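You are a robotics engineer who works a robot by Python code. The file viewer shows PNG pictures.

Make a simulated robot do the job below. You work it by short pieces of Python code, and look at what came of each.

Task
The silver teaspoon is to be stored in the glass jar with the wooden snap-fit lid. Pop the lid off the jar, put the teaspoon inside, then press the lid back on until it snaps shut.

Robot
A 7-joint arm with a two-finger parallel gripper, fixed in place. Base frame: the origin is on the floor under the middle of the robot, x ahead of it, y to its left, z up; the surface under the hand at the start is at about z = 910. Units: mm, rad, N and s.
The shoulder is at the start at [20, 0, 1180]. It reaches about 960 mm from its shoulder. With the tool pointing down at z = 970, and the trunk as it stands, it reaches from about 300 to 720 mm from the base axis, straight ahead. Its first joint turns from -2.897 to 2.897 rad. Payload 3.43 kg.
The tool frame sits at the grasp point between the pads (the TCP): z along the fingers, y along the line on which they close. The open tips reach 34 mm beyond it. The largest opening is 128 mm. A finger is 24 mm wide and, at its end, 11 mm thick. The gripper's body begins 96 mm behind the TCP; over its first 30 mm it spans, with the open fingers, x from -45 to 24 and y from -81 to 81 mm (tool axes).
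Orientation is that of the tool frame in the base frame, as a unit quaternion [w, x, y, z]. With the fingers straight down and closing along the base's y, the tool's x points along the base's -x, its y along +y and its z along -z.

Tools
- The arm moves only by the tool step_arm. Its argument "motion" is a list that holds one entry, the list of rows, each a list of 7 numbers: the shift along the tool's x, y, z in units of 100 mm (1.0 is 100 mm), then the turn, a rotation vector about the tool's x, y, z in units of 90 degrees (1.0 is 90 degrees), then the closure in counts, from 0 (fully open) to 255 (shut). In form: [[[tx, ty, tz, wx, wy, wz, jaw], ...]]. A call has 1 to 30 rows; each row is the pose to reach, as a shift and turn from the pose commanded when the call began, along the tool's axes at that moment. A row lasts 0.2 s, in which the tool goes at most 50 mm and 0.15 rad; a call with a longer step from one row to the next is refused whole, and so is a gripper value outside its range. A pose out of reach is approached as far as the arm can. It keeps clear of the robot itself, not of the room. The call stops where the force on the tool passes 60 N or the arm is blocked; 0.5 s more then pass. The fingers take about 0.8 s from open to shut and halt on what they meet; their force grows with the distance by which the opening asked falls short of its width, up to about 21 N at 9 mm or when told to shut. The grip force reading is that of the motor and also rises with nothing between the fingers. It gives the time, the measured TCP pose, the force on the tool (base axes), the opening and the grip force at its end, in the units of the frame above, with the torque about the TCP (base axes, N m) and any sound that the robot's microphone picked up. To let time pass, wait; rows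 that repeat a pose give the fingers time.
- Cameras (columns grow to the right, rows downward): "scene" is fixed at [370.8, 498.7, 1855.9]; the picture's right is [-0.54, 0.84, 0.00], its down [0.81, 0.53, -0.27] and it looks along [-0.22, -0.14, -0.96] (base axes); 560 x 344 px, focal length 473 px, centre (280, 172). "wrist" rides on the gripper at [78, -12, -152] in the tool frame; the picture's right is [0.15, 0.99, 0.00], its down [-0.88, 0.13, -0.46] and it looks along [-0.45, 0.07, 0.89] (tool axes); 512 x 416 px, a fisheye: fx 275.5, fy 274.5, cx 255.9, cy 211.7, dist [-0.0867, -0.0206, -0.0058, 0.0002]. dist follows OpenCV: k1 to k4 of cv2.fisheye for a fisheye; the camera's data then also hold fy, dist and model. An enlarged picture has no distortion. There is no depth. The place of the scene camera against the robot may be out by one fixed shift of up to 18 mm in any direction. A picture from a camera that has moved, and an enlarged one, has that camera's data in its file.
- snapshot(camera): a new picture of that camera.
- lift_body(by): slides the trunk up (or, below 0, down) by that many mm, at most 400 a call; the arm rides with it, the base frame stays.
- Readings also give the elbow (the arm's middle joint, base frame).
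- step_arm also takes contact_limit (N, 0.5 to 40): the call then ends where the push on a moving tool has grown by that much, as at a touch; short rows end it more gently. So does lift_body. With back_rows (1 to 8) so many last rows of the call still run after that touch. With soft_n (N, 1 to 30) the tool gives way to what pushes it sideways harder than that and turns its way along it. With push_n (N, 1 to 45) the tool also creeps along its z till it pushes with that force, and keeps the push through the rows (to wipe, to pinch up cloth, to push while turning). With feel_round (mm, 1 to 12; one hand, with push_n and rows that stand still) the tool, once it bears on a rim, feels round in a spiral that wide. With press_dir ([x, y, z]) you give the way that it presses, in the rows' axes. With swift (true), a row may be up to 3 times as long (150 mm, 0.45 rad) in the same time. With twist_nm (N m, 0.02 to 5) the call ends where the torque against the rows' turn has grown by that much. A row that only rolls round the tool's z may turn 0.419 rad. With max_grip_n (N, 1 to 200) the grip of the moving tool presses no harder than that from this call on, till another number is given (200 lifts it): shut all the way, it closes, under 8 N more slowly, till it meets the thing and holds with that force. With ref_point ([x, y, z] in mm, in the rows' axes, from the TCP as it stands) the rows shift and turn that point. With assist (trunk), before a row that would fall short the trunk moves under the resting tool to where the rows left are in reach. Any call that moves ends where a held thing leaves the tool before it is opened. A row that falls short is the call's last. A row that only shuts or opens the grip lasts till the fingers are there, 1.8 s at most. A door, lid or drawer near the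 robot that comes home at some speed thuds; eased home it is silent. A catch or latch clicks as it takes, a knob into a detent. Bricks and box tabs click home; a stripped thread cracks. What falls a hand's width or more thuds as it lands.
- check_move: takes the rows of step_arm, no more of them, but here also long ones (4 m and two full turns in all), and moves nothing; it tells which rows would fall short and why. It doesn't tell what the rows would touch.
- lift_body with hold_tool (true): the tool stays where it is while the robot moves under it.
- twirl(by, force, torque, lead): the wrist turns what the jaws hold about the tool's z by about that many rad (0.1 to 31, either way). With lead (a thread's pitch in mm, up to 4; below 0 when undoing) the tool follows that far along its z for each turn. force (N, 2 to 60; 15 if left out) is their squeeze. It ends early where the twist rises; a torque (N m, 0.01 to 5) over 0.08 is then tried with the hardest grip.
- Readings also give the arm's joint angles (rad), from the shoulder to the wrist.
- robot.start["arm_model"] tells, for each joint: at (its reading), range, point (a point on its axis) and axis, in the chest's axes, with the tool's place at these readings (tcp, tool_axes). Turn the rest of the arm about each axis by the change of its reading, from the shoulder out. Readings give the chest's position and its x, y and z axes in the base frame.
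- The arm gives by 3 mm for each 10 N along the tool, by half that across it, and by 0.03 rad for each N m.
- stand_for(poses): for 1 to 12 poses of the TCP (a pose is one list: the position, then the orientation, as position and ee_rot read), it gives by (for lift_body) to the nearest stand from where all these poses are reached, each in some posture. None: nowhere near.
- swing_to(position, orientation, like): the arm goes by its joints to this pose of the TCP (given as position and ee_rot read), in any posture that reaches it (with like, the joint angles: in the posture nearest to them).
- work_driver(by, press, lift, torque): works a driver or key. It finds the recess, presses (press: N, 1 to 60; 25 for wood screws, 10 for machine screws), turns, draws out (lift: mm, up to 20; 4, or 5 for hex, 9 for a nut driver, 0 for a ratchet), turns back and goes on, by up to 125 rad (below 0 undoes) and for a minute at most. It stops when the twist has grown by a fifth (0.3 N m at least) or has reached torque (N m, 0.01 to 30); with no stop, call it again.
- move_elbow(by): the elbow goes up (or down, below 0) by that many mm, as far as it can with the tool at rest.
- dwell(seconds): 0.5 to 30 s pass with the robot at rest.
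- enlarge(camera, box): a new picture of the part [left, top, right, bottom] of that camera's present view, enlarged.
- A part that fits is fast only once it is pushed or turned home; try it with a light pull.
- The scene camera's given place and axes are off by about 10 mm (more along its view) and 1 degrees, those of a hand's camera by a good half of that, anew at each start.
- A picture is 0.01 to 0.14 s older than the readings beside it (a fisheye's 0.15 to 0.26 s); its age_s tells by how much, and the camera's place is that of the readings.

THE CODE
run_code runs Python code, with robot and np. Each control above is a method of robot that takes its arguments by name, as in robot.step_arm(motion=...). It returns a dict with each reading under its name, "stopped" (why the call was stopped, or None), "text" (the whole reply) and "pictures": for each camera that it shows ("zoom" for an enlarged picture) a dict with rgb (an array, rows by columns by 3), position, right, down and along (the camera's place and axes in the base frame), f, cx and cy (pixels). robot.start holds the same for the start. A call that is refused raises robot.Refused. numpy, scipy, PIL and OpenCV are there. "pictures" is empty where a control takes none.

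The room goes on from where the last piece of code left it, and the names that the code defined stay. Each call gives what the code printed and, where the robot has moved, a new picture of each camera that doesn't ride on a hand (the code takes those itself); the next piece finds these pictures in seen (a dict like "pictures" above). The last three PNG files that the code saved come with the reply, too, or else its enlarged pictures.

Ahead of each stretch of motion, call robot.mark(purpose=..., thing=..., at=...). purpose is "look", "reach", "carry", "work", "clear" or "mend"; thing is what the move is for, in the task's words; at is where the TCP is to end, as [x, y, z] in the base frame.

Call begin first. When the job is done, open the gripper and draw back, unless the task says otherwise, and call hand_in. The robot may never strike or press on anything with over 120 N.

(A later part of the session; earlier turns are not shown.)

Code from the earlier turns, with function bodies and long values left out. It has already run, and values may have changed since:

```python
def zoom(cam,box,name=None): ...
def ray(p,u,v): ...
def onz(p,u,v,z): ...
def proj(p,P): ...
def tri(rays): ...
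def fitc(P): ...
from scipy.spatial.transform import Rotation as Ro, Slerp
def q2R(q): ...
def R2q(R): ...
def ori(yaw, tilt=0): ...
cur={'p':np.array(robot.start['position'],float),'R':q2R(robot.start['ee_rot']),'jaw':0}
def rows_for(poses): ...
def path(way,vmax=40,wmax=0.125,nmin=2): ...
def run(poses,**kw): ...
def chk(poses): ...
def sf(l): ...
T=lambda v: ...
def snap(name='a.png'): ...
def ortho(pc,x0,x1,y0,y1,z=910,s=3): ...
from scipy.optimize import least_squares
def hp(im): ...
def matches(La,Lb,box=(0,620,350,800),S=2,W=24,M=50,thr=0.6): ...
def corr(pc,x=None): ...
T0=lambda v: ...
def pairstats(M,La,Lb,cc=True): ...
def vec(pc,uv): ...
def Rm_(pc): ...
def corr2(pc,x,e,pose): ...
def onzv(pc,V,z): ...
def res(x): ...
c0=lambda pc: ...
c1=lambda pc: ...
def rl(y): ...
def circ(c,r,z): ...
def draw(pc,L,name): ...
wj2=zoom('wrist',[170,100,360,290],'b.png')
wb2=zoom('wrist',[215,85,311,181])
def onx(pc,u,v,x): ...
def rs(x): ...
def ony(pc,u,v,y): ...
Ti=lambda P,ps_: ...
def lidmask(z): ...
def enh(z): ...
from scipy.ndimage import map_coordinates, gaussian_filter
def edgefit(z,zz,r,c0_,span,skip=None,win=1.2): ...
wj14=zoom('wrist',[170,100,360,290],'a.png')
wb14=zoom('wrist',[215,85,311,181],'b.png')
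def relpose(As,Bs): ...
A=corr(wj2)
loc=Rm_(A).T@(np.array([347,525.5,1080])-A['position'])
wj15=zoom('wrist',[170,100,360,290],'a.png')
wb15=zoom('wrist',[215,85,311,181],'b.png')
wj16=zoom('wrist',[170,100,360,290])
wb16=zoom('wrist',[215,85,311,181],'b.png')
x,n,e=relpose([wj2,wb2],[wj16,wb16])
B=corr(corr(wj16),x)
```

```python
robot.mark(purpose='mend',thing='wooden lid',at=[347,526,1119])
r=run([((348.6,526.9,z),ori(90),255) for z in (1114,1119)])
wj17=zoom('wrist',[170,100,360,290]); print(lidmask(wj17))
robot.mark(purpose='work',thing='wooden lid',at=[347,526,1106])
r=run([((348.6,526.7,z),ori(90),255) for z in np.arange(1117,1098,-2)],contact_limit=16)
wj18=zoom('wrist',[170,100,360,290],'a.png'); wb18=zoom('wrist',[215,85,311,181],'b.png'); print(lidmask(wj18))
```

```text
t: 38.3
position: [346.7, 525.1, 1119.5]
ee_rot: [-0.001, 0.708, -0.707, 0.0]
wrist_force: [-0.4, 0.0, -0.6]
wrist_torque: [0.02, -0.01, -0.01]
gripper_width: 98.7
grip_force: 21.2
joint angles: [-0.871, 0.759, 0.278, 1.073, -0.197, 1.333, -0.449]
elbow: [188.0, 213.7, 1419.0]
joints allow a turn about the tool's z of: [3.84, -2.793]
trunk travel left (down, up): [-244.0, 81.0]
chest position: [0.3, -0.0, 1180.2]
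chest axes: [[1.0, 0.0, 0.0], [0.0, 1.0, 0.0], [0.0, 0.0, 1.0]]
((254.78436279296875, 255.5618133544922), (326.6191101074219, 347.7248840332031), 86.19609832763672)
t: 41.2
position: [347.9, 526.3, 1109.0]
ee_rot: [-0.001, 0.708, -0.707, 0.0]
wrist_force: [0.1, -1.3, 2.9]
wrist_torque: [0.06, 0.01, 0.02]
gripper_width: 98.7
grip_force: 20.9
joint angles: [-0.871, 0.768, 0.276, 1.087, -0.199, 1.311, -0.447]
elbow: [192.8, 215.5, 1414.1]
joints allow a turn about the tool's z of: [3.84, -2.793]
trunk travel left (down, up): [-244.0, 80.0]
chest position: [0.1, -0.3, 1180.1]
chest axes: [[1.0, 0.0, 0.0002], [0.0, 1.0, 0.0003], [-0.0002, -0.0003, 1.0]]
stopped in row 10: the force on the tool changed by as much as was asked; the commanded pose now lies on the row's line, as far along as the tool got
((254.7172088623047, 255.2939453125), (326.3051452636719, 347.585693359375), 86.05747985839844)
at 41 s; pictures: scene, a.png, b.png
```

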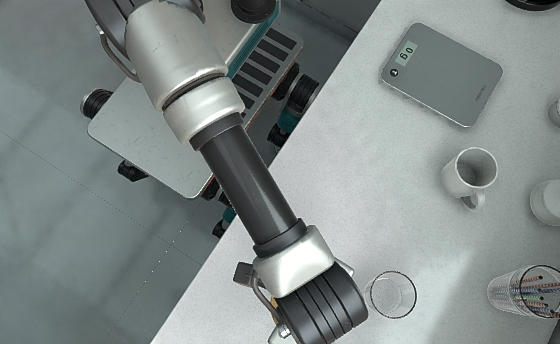

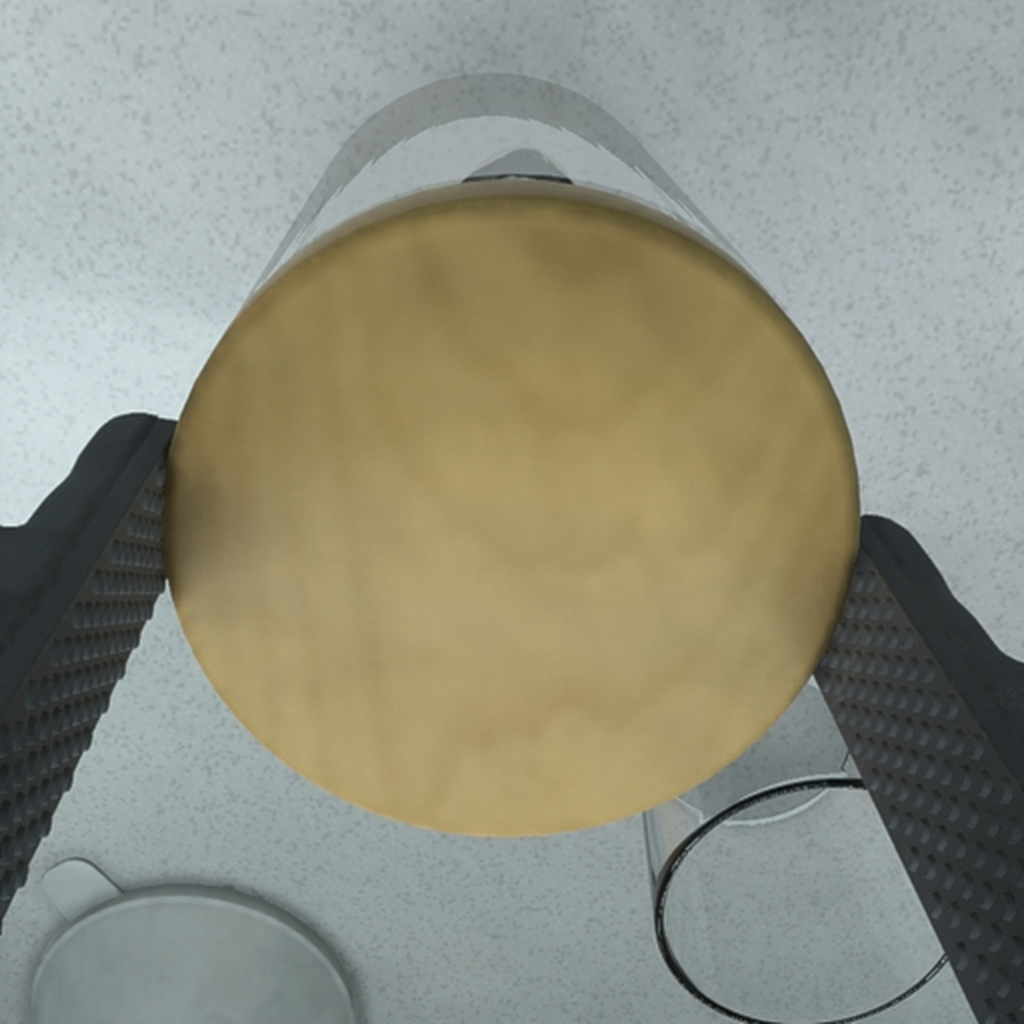

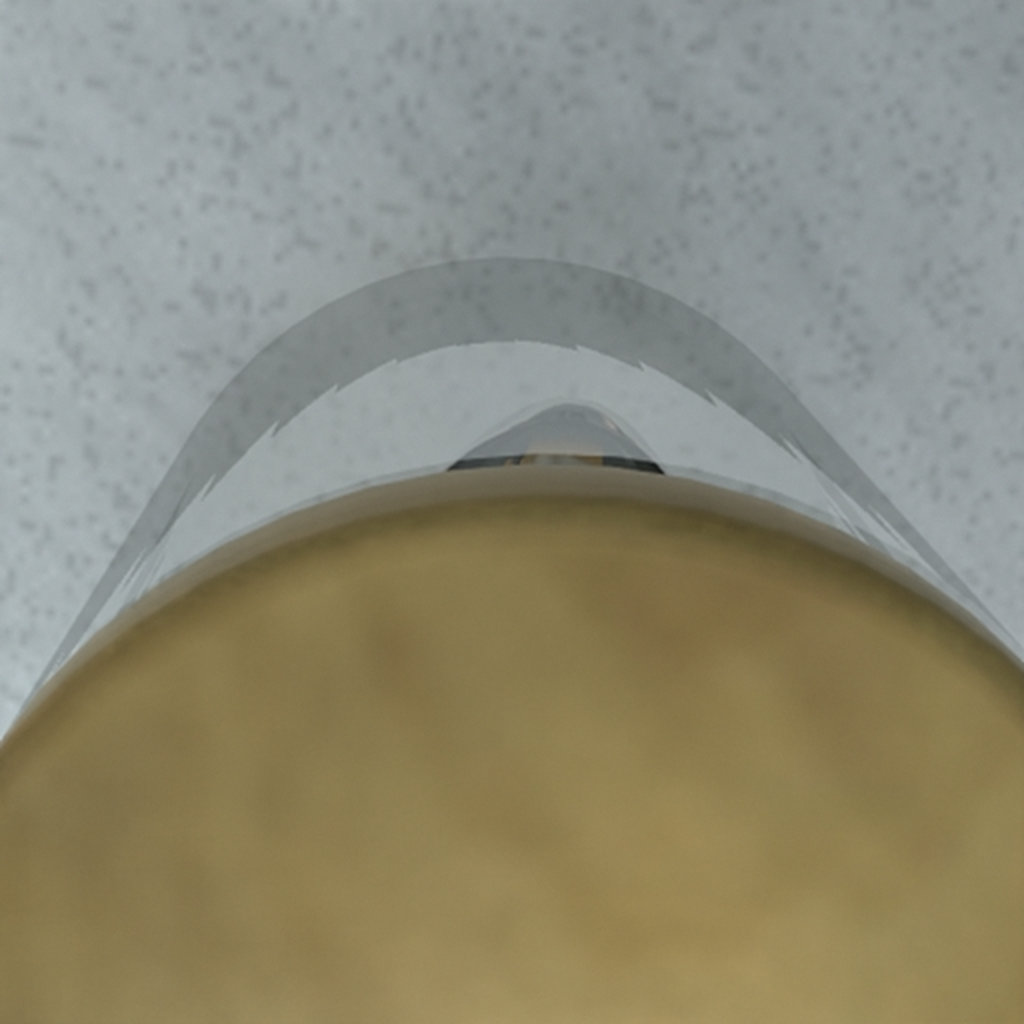

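```python
cur['p']=np.array([348.6,526.7,1108.3]); cur['R']=ori(90)
robot.mark(purpose='mend',thing='wooden lid',at=[347,526,1133])
r=run([(cur['p'],ori(90),35),((348.5,526.6,1120),ori(90),35),((348.3,526.5,1133),ori(90),35),((348.3,526.5,1133),ori(90),175)])
wj19=zoom('wrist',[170,100,360,290],'a.png'); wb19=zoom('wrist',[215,85,311,181],'b.png'); print(lidmask(wj19))
```

```text
t: 43.2
position: [346.8, 526.2, 1132.1]
ee_rot: [-0.002, 0.708, -0.707, 0.0]
wrist_force: [-1.1, 0.1, -0.2]
wrist_torque: [0.01, -0.02, 0.0]
gripper_width: 40.2
grip_force: 0.1
joint angles: [-0.874, 0.752, 0.279, 1.045, -0.197, 1.365, -0.449]
elbow: [185.8, 211.4, 1418.2]
joints allow a turn about the tool's z of: [3.84, -2.793]
trunk travel left (down, up): [-244.0, 80.0]
chest position: [0.3, -0.0, 1180.2]
chest axes: [[1.0, 0.0, 0.0], [0.0, 1.0, 0.0], [0.0, 0.0, 1.0]]
heard: snap
((252.21343994140625, 219.57266235351562), (287.1719970703125, 298.48760986328125), 13.447619438171387)
at 43 s; pictures: scene, a.png, b.png
```

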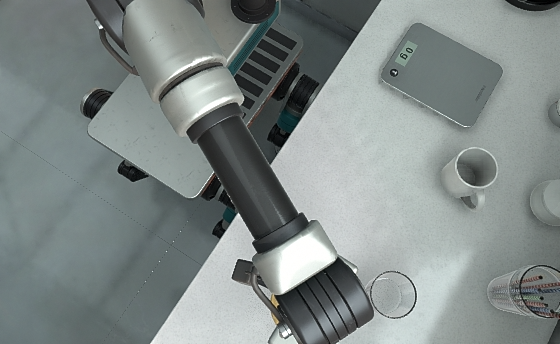

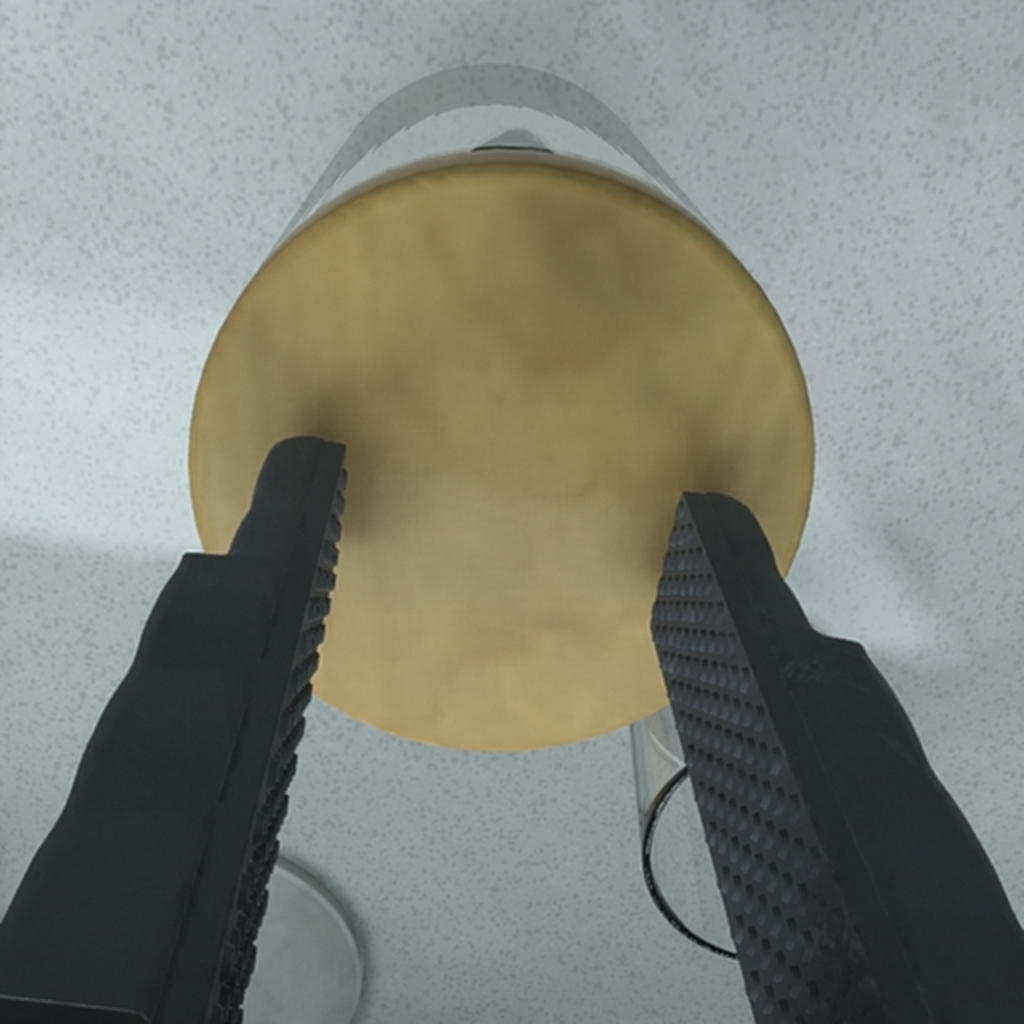

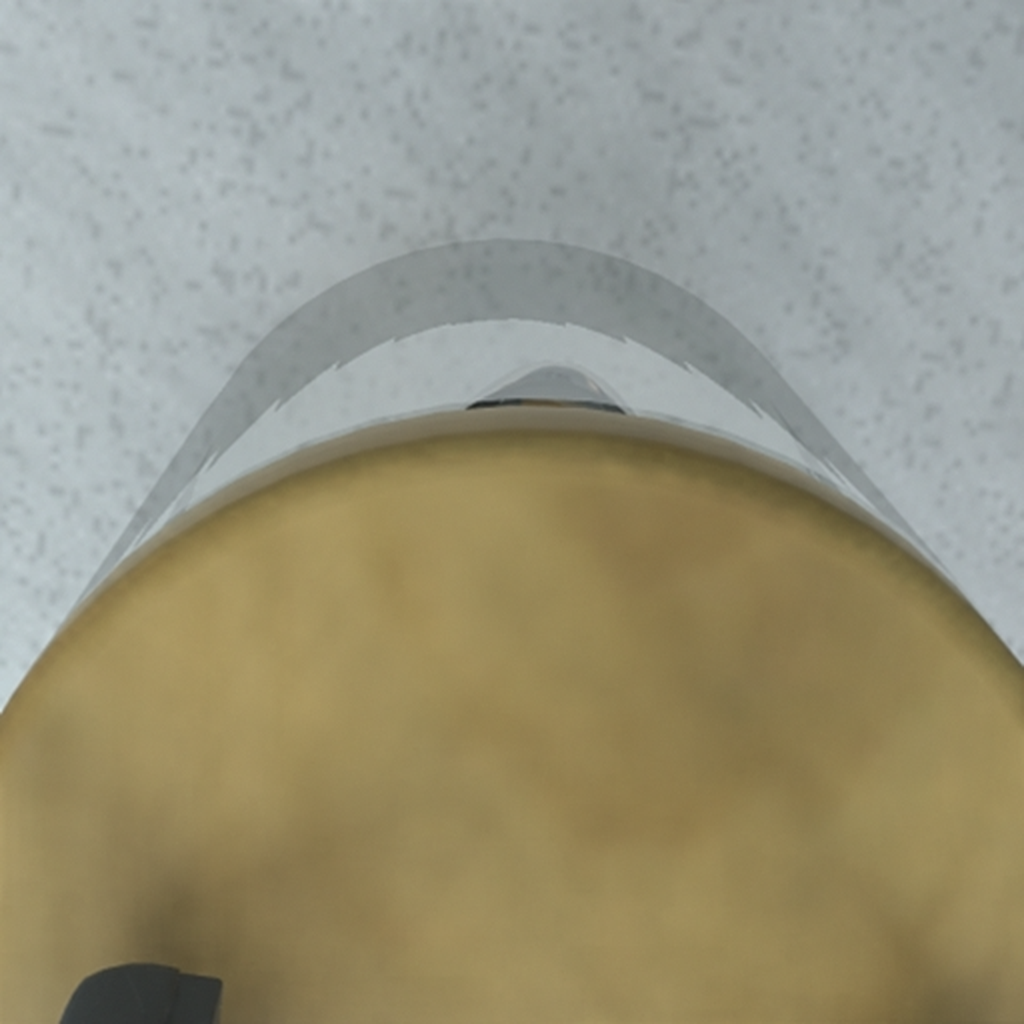

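```python
robot.mark(purpose='work',thing='wooden lid',at=[347,526,1121])
r=run([((348.3,526.5,z),ori(90),175) for z in np.arange(1130,1105,-3)],contact_limit=20)
wj20=zoom('wrist',[170,100,360,290],'a.png'); wb20=zoom('wrist',[215,85,311,181],'b.png')
```

```text
t: 45.3
position: [346.4, 526.1, 1125.5]
ee_rot: [0.0, 0.707, -0.707, 0.0]
wrist_force: [-1.1, -1.1, 2.8]
wrist_torque: [-0.06, 0.15, 0.03]
gripper_width: 40.7
grip_force: 0.8
joint angles: [-0.871, 0.759, 0.281, 1.054, -0.197, 1.353, -0.45]
elbow: [184.7, 215.2, 1418.1]
joints allow a turn about the tool's z of: [3.84, -2.793]
trunk travel left (down, up): [-244.0, 80.0]
chest position: [0.1, -0.2, 1179.9]
chest axes: [[1.0, 0.0, 0.0002], [0.0, 1.0, 0.0003], [-0.0002, -0.0003, 1.0]]
stopped in row 8: the force on the tool changed by as much as was asked; the commanded pose now lies on the row's line, as far along as the tool got
at 45 s; pictures: scene, a.png, b.png
```

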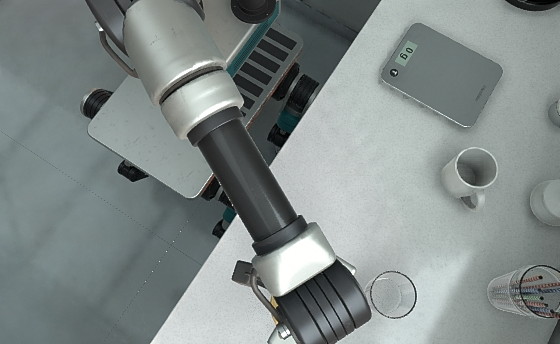

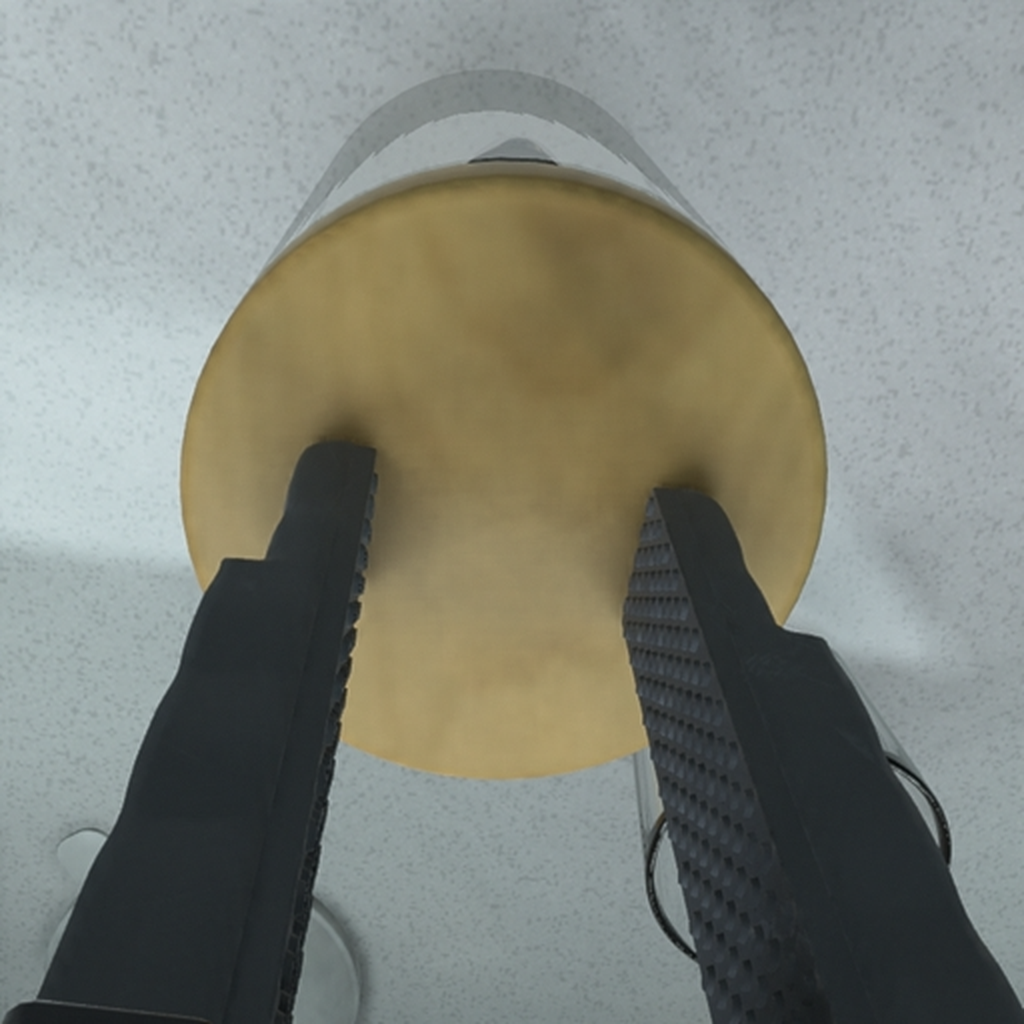

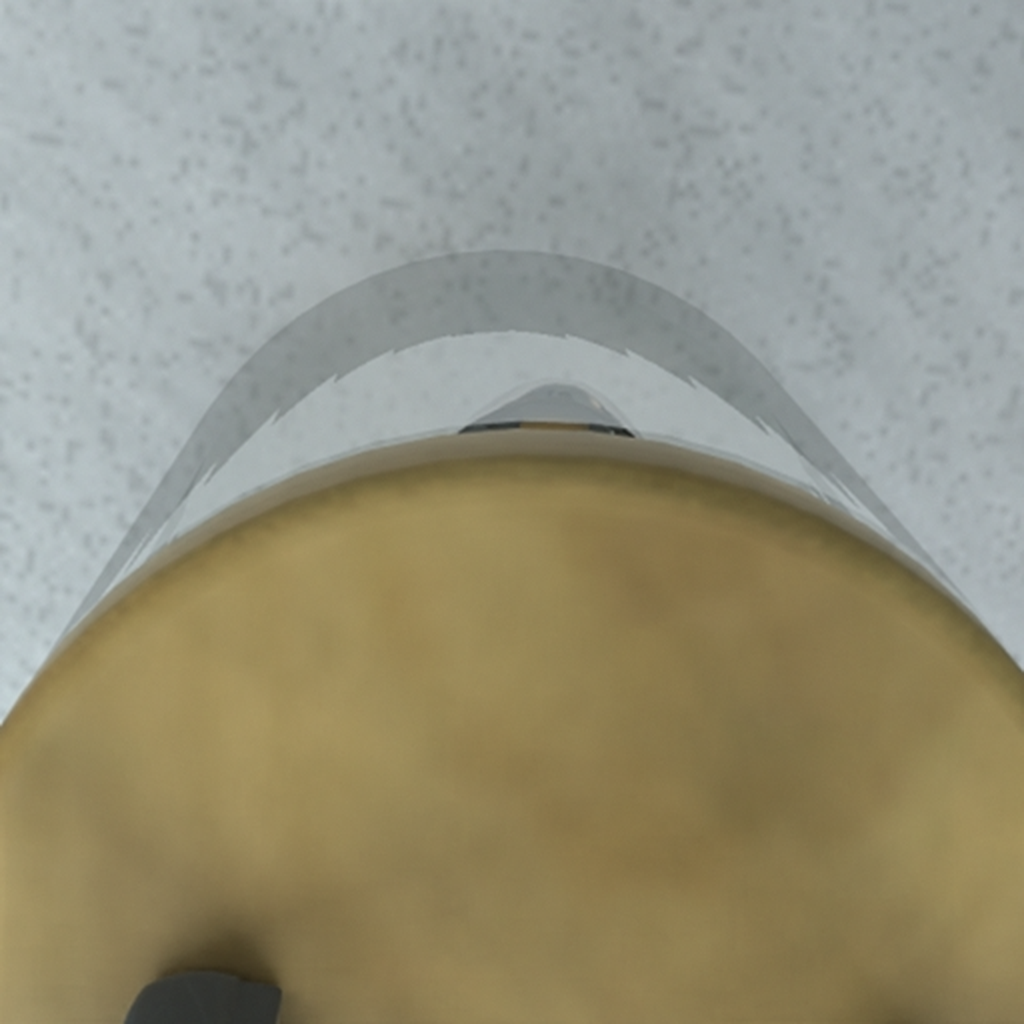

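```python
def outline(z,W,c,zz,angs,r=49.9,win=3):
    a=gaussian_filter(z['rgb'].astype(float),(.7,.7,0)); g=(a[...,0]-a[...,2])/(a.sum(2)+1); rr=np.arange(r-win,r+win,.03); uvs=[]
    for t in np.radians(angs):
        P=np.c_[c[0]+rr*np.cos(t),c[1]+rr*np.sin(t),np.full(len(rr),zz)]; uv=proj(W,P)
        v=map_coordinates(a[...,2],[uv[:,1]-.5,uv[:,0]-.5],order=3)
        if v[-1]<130: continue
        uvs.append(uv[np.argmax(np.gradient(v))])
    return np.array(uvs)
def lidfit(z,W):
    far=outline(z,W,(347,525.5),1086,np.arange(-30,210,2.)); near=outline(z,W,(347,524),1071,np.r_[np.arange(-125,-104,1.),np.arange(-76,-58,1.)])
    f=lambda y: np.r_[[np.linalg.norm(onz(W,*u,y[2])[:2]-y[:2])-49.9 for u in far],[np.linalg.norm(onz(W,*u,y[2]-13)[:2]-y[:2])-49.9 for u in near]]
    t=least_squares(f,[347,525,1086],loss='cauchy',f_scale=.1); return t.x.round(2),len(far),np.median(abs(t.fun)).round(3)
print('orig',lidfit(wj2,corr(wj2)))
for nm,zj,zb in (('first snap',wj14,wb14),('pressed',wj15,wb15),('popped',wj16,wb16),('no snap',wj18,wb18),('let go',wj19,wb19),('now',wj20,wb20)):
    x,n,e=relpose([wj2,wb2],[zj,zb]); print(nm,lidfit(zj,corr(corr(zj),x)),n,round(e,3))
```

```text
orig (array([ 345.89,  524.17, 1087.33]), 78, np.float64(0.04))
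first snap (array([ 345.8 ,  524.02, 1088.1 ]), 77, np.float64(0.05)) 75 0.063
pressed (array([ 345.99,  523.84, 1087.12]), 69, np.float64(0.049)) 83 0.077
popped (array([ 346.04,  523.87, 1089.32]), 79, np.float64(0.042)) 66 0.039
no snap (array([ 346.23,  524.15, 1087.25]), 81, np.float64(0.057)) 68 0.062
let go (array([ 346.08,  523.75, 1088.28]), 81, np.float64(0.049)) 45 0.05
now (array([ 346.34,  524.01, 1088.3 ]), 82, np.float64(0.052)) 39 0.041
at 45 s; pictures: none, as the robot has not moved
```

```python
robot.mark(purpose='clear',thing='wooden lid',at=[290,410,1200])
r=run(path([((344,521,1160),ori(90),165),((290,410,1200),ori(90),0)],vmax=32))
w21=snap(); c=proj(corr(w21),[347,525,1030])[0]; print(c)
wj21=zoom('wrist',[int(c[0]-70),int(c[1]-70),int(c[0]+70),int(c[1]+70)],'b.png'); sj21=zoom('scene',[245,267,361,344],'c.png')
```

```text
t: 47.3
position: [290.7, 410.0, 1198.2]
ee_rot: [0.0, 0.707, -0.707, -0.002]
wrist_force: [-0.3, 0.3, -0.5]
wrist_torque: [0.04, 0.01, 0.01]
gripper_width: 128.0
grip_force: 0.0
joint angles: [-0.737, 0.323, 0.318, 1.541, -0.101, 1.293, -0.503]
elbow: [119.6, 107.9, 1508.3]
joints allow a turn about the tool's z of: [3.665, -3.316]
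trunk travel left (down, up): [-244.0, 80.0]
chest position: [0.3, -0.0, 1180.2]
chest axes: [[1.0, 0.0, -0.0001], [0.0, 1.0, 0.0], [0.0001, 0.0, 1.0]]
[208.14999225 227.48146673]
at 47 s; pictures: scene, a.png, b.png, c.png
```

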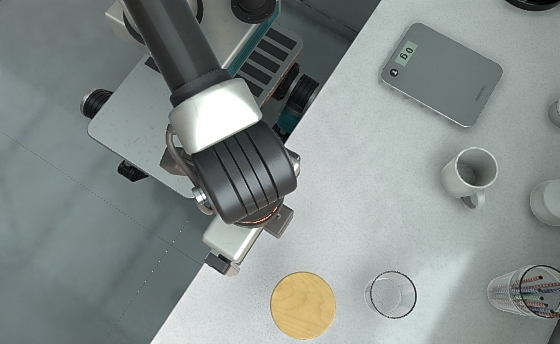

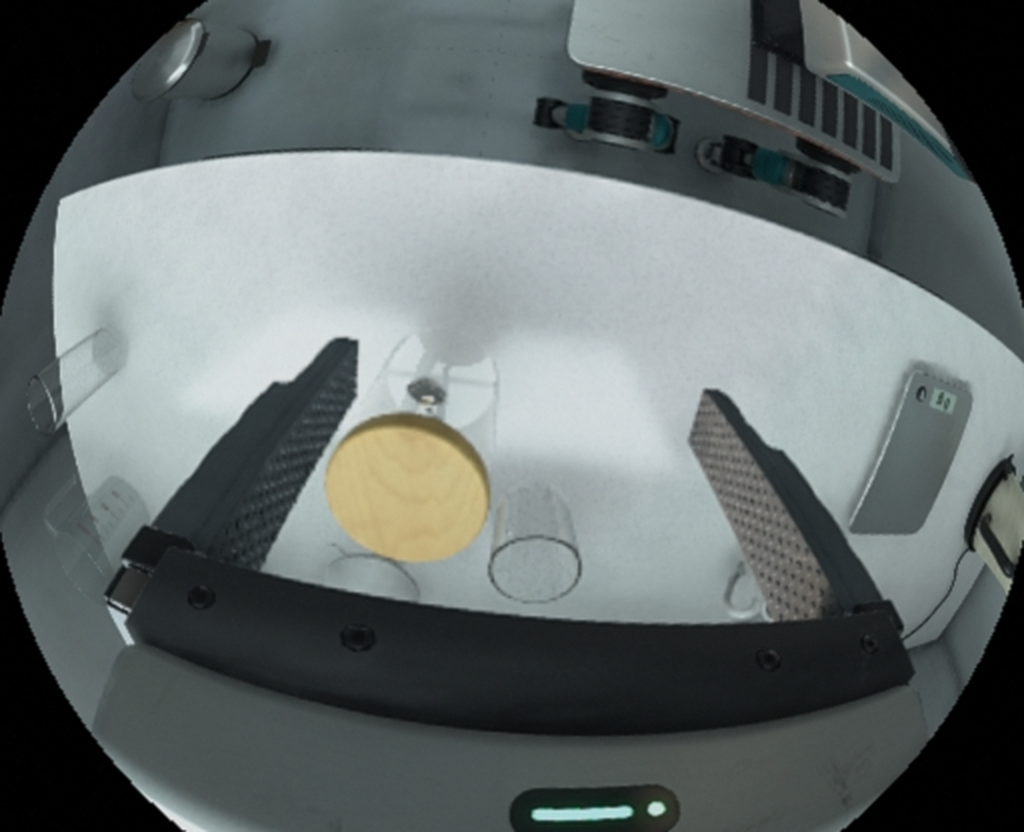

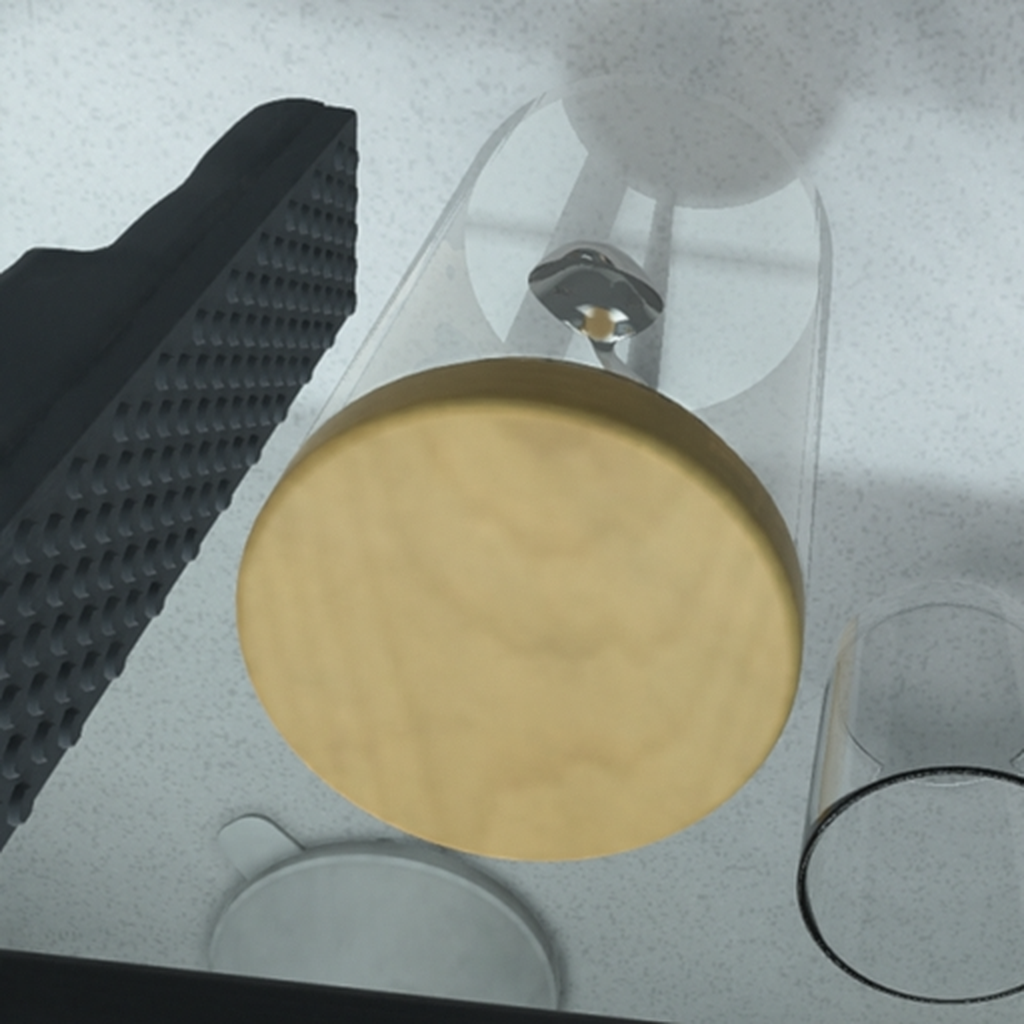

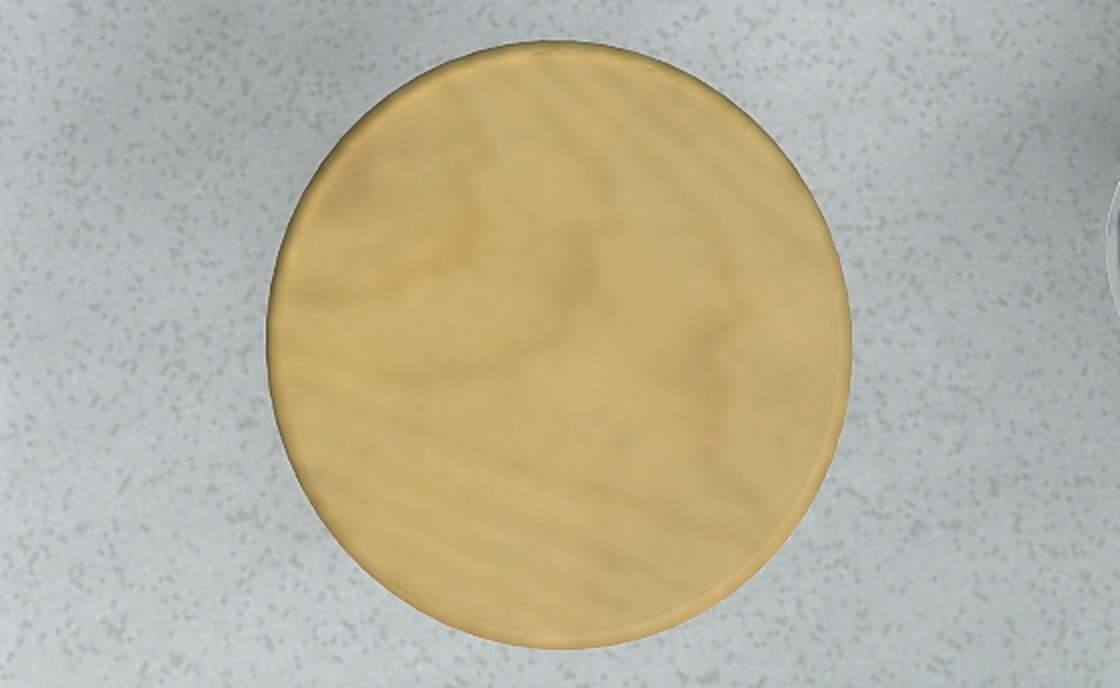

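Request:
hand_in()

```text
Handed in.
```

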